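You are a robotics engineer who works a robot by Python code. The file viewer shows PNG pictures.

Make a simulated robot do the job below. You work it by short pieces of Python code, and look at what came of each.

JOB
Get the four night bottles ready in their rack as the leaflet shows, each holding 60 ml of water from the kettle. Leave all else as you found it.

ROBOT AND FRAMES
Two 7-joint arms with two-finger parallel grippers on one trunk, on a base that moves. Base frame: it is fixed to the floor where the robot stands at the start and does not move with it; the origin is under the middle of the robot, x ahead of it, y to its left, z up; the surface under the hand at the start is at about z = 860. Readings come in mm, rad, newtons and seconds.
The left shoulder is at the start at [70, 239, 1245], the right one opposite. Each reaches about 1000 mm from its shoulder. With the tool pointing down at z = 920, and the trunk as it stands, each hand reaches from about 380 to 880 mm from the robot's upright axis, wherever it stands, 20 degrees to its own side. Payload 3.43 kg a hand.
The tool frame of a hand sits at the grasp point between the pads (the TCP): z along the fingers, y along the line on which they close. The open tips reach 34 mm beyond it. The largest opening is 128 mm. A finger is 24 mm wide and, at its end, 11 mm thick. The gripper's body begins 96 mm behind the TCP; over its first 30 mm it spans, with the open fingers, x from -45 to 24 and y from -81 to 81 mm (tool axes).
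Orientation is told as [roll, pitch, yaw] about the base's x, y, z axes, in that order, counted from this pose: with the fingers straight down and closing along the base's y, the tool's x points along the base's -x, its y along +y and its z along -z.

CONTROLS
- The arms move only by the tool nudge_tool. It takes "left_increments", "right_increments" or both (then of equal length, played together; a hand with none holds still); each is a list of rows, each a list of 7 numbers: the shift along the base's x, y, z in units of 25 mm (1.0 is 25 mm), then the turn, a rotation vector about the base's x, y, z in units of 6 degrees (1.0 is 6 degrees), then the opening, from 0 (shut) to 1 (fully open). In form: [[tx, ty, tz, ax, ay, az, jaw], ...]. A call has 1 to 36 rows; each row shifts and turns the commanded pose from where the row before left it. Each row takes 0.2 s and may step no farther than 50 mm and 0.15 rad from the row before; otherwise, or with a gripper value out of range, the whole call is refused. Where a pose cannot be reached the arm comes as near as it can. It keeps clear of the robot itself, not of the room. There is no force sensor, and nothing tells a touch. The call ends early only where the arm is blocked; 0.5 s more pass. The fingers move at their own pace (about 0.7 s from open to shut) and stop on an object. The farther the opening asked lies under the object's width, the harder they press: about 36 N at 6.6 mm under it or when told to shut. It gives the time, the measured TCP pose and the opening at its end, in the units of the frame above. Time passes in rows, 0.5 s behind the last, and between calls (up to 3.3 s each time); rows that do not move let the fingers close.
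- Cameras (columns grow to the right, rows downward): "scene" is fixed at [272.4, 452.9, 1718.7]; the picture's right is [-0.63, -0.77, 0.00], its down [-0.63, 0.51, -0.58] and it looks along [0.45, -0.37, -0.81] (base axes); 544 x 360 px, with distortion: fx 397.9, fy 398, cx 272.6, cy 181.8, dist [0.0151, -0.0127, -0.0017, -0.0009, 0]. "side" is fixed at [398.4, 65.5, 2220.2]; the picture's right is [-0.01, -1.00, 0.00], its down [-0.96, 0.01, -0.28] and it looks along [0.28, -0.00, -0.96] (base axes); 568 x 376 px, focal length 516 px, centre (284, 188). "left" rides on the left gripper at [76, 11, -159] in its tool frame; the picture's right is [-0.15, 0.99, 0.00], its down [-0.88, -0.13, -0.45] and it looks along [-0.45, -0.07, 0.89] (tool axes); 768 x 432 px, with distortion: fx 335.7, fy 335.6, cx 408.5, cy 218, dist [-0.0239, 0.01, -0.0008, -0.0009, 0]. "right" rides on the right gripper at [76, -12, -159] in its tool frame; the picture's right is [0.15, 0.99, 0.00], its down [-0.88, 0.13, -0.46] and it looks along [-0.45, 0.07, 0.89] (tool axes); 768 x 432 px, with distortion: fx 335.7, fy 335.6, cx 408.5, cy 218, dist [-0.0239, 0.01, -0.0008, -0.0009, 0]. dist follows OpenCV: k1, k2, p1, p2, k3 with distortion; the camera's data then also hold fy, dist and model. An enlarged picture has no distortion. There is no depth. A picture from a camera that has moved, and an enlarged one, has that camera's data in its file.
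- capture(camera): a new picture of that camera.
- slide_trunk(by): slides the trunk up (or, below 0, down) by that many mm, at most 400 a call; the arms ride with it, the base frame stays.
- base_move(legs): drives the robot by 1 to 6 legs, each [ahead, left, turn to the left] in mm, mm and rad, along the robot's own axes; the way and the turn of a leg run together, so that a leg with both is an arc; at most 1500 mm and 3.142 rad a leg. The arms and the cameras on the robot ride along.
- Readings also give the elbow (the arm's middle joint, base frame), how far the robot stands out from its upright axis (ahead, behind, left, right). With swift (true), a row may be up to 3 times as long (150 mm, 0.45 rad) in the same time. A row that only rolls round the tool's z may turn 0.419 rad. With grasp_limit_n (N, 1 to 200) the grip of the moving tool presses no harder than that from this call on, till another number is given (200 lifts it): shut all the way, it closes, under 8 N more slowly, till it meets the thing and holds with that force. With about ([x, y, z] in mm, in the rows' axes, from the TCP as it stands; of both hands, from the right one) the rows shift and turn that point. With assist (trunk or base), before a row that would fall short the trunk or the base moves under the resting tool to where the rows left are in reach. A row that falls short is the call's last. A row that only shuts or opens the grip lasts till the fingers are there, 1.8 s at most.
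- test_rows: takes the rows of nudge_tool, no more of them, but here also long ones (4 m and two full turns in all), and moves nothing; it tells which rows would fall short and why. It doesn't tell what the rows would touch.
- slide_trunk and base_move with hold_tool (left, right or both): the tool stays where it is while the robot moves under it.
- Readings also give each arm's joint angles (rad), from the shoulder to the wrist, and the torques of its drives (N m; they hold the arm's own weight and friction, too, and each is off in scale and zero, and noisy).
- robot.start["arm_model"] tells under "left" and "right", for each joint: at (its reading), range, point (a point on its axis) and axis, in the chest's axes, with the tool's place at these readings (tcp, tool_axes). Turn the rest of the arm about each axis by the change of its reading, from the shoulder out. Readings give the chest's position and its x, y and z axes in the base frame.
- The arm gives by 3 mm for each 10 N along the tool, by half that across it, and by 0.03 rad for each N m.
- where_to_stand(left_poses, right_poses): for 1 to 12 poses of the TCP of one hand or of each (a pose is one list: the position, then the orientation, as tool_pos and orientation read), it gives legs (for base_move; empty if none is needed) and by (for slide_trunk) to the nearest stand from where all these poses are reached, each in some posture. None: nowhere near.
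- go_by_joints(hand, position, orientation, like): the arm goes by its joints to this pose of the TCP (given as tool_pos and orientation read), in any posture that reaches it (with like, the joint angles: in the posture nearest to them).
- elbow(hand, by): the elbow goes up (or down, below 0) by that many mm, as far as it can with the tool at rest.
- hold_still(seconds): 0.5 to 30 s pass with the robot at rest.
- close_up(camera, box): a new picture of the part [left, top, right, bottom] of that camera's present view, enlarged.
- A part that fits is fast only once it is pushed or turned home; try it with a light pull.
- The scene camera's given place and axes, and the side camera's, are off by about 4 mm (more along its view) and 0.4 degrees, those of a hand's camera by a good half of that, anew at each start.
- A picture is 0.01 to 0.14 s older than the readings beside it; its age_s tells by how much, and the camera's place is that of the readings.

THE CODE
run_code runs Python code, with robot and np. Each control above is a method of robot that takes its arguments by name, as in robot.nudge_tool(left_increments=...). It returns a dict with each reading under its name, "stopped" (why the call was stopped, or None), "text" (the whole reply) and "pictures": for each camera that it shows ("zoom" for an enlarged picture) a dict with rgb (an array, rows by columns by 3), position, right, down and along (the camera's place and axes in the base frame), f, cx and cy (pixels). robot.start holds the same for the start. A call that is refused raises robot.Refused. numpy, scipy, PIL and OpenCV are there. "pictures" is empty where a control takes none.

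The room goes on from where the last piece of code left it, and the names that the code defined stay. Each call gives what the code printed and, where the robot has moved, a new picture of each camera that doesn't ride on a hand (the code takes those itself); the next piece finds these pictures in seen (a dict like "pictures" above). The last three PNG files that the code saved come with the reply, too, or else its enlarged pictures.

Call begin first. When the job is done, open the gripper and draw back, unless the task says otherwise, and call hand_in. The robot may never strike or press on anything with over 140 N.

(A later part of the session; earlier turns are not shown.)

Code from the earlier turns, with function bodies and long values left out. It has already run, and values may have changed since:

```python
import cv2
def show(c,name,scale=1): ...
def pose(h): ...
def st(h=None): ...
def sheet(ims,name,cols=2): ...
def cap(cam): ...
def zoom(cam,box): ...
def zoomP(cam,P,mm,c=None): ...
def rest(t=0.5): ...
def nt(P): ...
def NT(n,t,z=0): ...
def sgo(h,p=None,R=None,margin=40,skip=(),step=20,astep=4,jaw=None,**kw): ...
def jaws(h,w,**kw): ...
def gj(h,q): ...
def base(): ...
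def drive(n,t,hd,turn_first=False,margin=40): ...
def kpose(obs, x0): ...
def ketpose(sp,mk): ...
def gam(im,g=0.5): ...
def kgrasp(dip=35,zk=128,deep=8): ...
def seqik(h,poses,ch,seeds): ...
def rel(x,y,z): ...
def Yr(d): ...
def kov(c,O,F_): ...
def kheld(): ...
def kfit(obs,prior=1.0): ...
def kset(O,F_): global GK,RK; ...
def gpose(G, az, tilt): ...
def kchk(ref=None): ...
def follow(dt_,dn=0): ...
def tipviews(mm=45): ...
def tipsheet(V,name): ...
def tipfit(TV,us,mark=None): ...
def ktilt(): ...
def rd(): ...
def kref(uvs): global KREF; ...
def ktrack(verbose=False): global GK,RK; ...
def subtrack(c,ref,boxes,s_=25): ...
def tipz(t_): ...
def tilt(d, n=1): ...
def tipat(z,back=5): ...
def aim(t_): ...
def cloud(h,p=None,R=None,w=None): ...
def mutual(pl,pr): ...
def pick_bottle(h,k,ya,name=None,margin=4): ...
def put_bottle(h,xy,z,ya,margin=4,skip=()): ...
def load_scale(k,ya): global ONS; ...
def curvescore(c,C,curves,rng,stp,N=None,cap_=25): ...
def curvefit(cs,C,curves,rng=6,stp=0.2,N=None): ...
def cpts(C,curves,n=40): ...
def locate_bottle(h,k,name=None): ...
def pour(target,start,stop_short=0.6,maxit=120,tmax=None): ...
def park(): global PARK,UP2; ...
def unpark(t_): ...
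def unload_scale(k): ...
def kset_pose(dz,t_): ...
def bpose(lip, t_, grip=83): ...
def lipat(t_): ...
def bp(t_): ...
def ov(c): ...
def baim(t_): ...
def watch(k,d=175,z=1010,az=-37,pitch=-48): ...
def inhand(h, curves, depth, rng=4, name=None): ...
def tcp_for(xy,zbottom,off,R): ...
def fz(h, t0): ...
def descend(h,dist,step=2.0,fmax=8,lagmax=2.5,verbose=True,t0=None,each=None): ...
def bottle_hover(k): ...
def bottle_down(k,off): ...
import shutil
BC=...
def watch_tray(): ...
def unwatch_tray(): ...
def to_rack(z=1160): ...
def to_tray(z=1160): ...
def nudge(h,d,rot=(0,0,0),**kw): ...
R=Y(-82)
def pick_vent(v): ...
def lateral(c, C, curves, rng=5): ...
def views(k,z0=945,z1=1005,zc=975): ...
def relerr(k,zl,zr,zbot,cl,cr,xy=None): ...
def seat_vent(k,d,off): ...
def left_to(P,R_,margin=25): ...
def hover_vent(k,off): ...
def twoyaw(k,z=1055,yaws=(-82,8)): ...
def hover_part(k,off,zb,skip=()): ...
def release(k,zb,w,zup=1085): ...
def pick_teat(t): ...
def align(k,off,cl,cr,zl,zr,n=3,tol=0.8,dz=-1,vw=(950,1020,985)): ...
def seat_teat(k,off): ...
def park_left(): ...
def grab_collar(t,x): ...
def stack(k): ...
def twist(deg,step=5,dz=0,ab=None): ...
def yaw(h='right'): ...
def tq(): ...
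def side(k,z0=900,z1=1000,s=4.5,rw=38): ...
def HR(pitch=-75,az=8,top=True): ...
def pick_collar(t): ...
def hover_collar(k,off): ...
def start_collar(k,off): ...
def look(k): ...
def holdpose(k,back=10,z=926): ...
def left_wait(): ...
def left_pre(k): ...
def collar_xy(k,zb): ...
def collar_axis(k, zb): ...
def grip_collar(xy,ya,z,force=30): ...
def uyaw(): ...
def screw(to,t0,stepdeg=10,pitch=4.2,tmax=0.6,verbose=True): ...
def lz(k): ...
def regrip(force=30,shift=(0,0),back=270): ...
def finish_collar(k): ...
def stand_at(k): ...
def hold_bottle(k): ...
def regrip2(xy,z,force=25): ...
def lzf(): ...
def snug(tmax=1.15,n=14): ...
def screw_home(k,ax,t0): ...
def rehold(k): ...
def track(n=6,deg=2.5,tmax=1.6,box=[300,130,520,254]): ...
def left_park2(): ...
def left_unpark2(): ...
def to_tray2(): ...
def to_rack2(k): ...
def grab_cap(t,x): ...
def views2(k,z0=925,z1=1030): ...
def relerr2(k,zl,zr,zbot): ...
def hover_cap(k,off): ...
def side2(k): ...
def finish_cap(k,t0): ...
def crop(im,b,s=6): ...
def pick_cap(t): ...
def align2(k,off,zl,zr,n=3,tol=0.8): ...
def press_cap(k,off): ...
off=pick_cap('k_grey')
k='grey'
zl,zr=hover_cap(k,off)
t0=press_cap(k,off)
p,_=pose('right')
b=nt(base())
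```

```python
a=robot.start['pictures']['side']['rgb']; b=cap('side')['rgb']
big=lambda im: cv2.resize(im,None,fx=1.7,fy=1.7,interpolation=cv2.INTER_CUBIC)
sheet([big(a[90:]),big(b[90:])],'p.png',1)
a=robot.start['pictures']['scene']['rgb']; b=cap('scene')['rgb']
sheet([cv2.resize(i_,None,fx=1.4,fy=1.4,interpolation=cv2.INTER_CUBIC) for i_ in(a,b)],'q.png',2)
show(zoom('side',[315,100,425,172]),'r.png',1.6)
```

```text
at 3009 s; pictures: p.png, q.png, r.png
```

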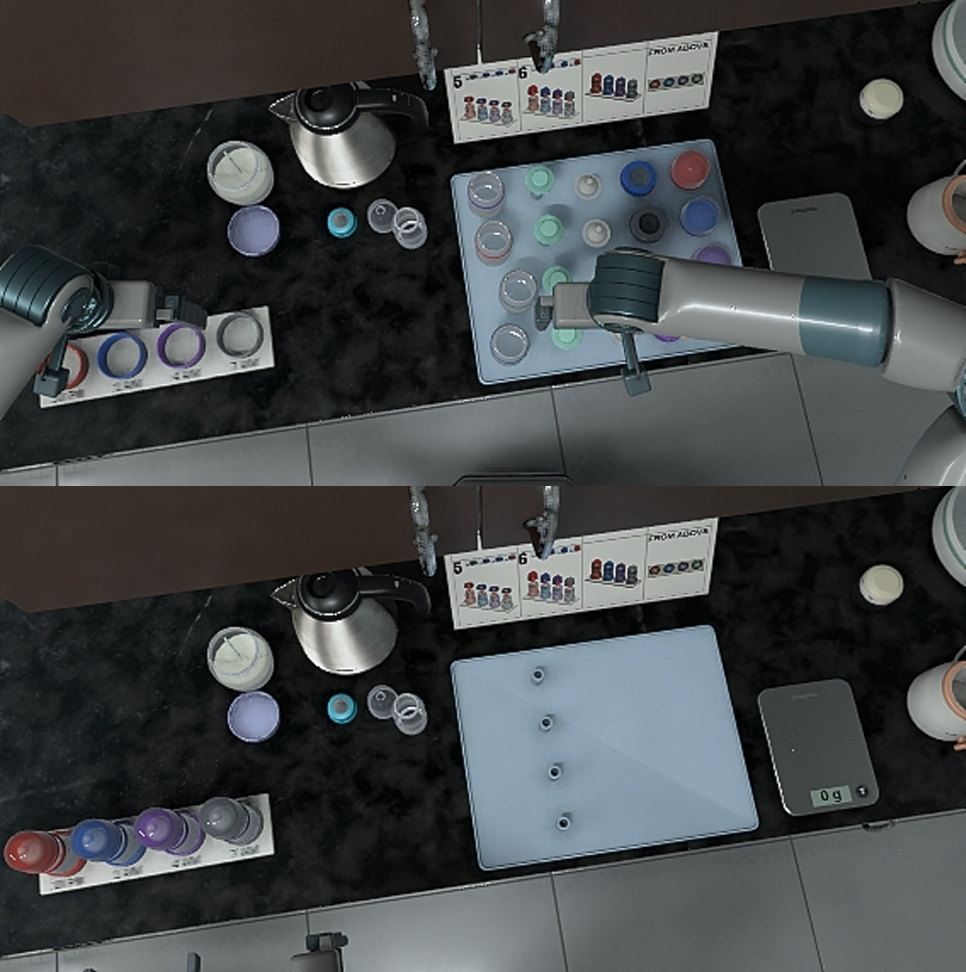

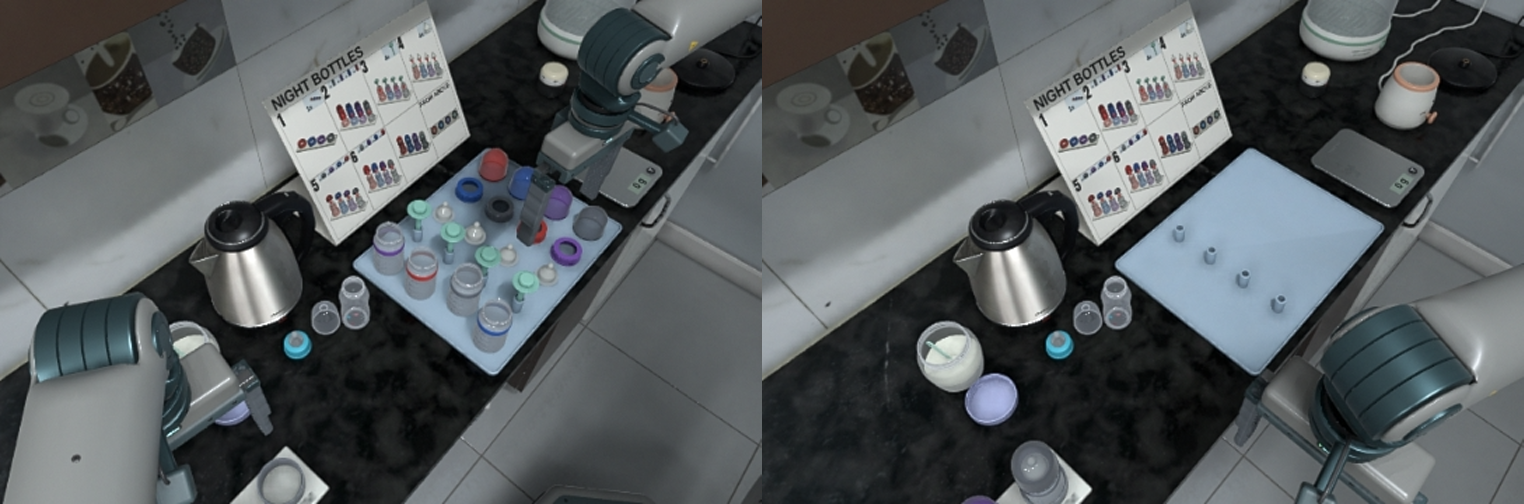

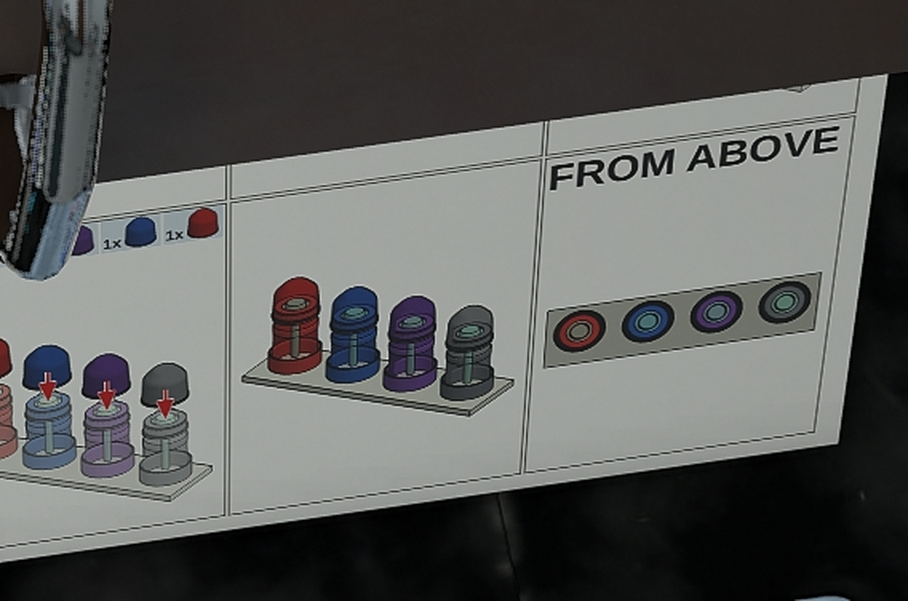

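```python
drive(-330,455,8); rest(2); st(); show(zoomP('left',[*(BC['blue']+BC['purple'])/2,945],120),'l.png',1.3)
```

```text
base n,t [-329.4  455.5] hd 7.79 clear [('left:counter', 97), ('left:k_blue', 143)]
left [166.5 512.4 970.9] [   0.1   72.1 -172. ] w 128.2 elb [-73.1, 813.8, 989.2] q [0.81, 0.367, -1.511, 2.222, -0.442, -1.808, -1.74]
right [ 161.1  218.  1149.4] [ -0.2   0.5 -82.2] w 126.9 elb [45.4, -92.8, 1307.3] q [1.674, 0.89, -1.368, 2.051, -1.377, 1.78, -0.384]
at 3013 s; pictures: scene, side, l.png
```

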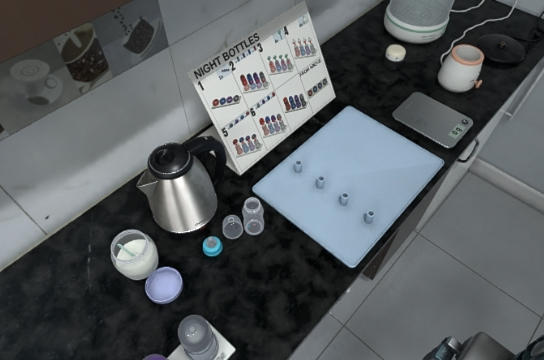

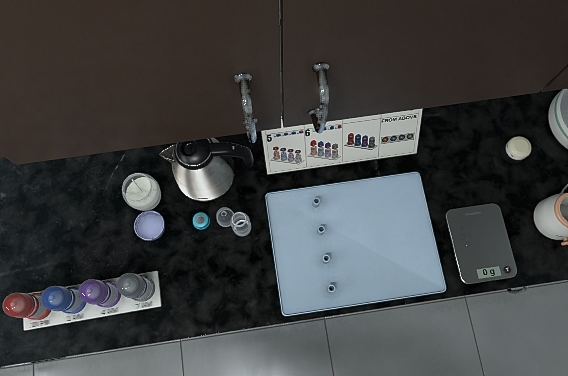

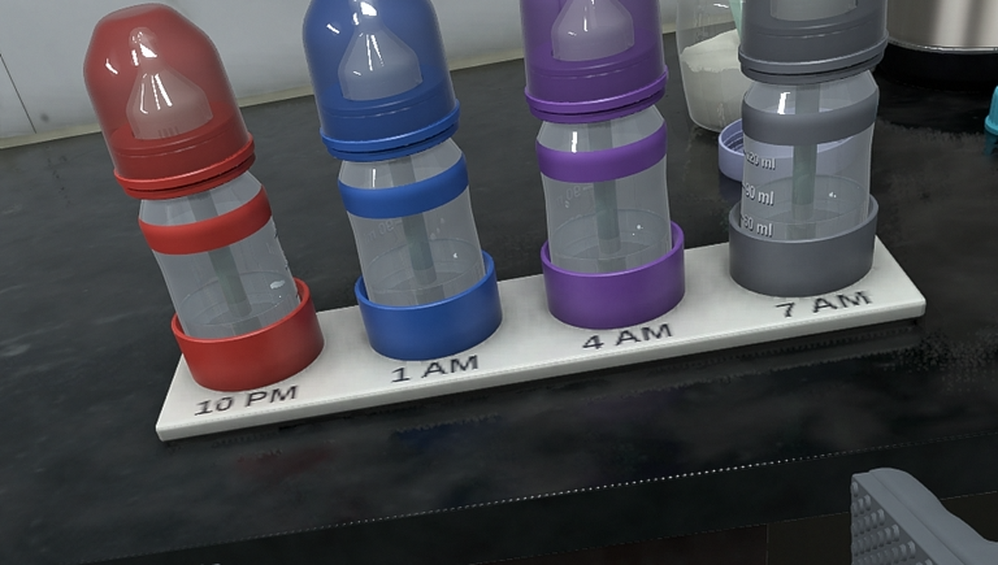

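Request:
hand_in()

```text
Handed in.
```

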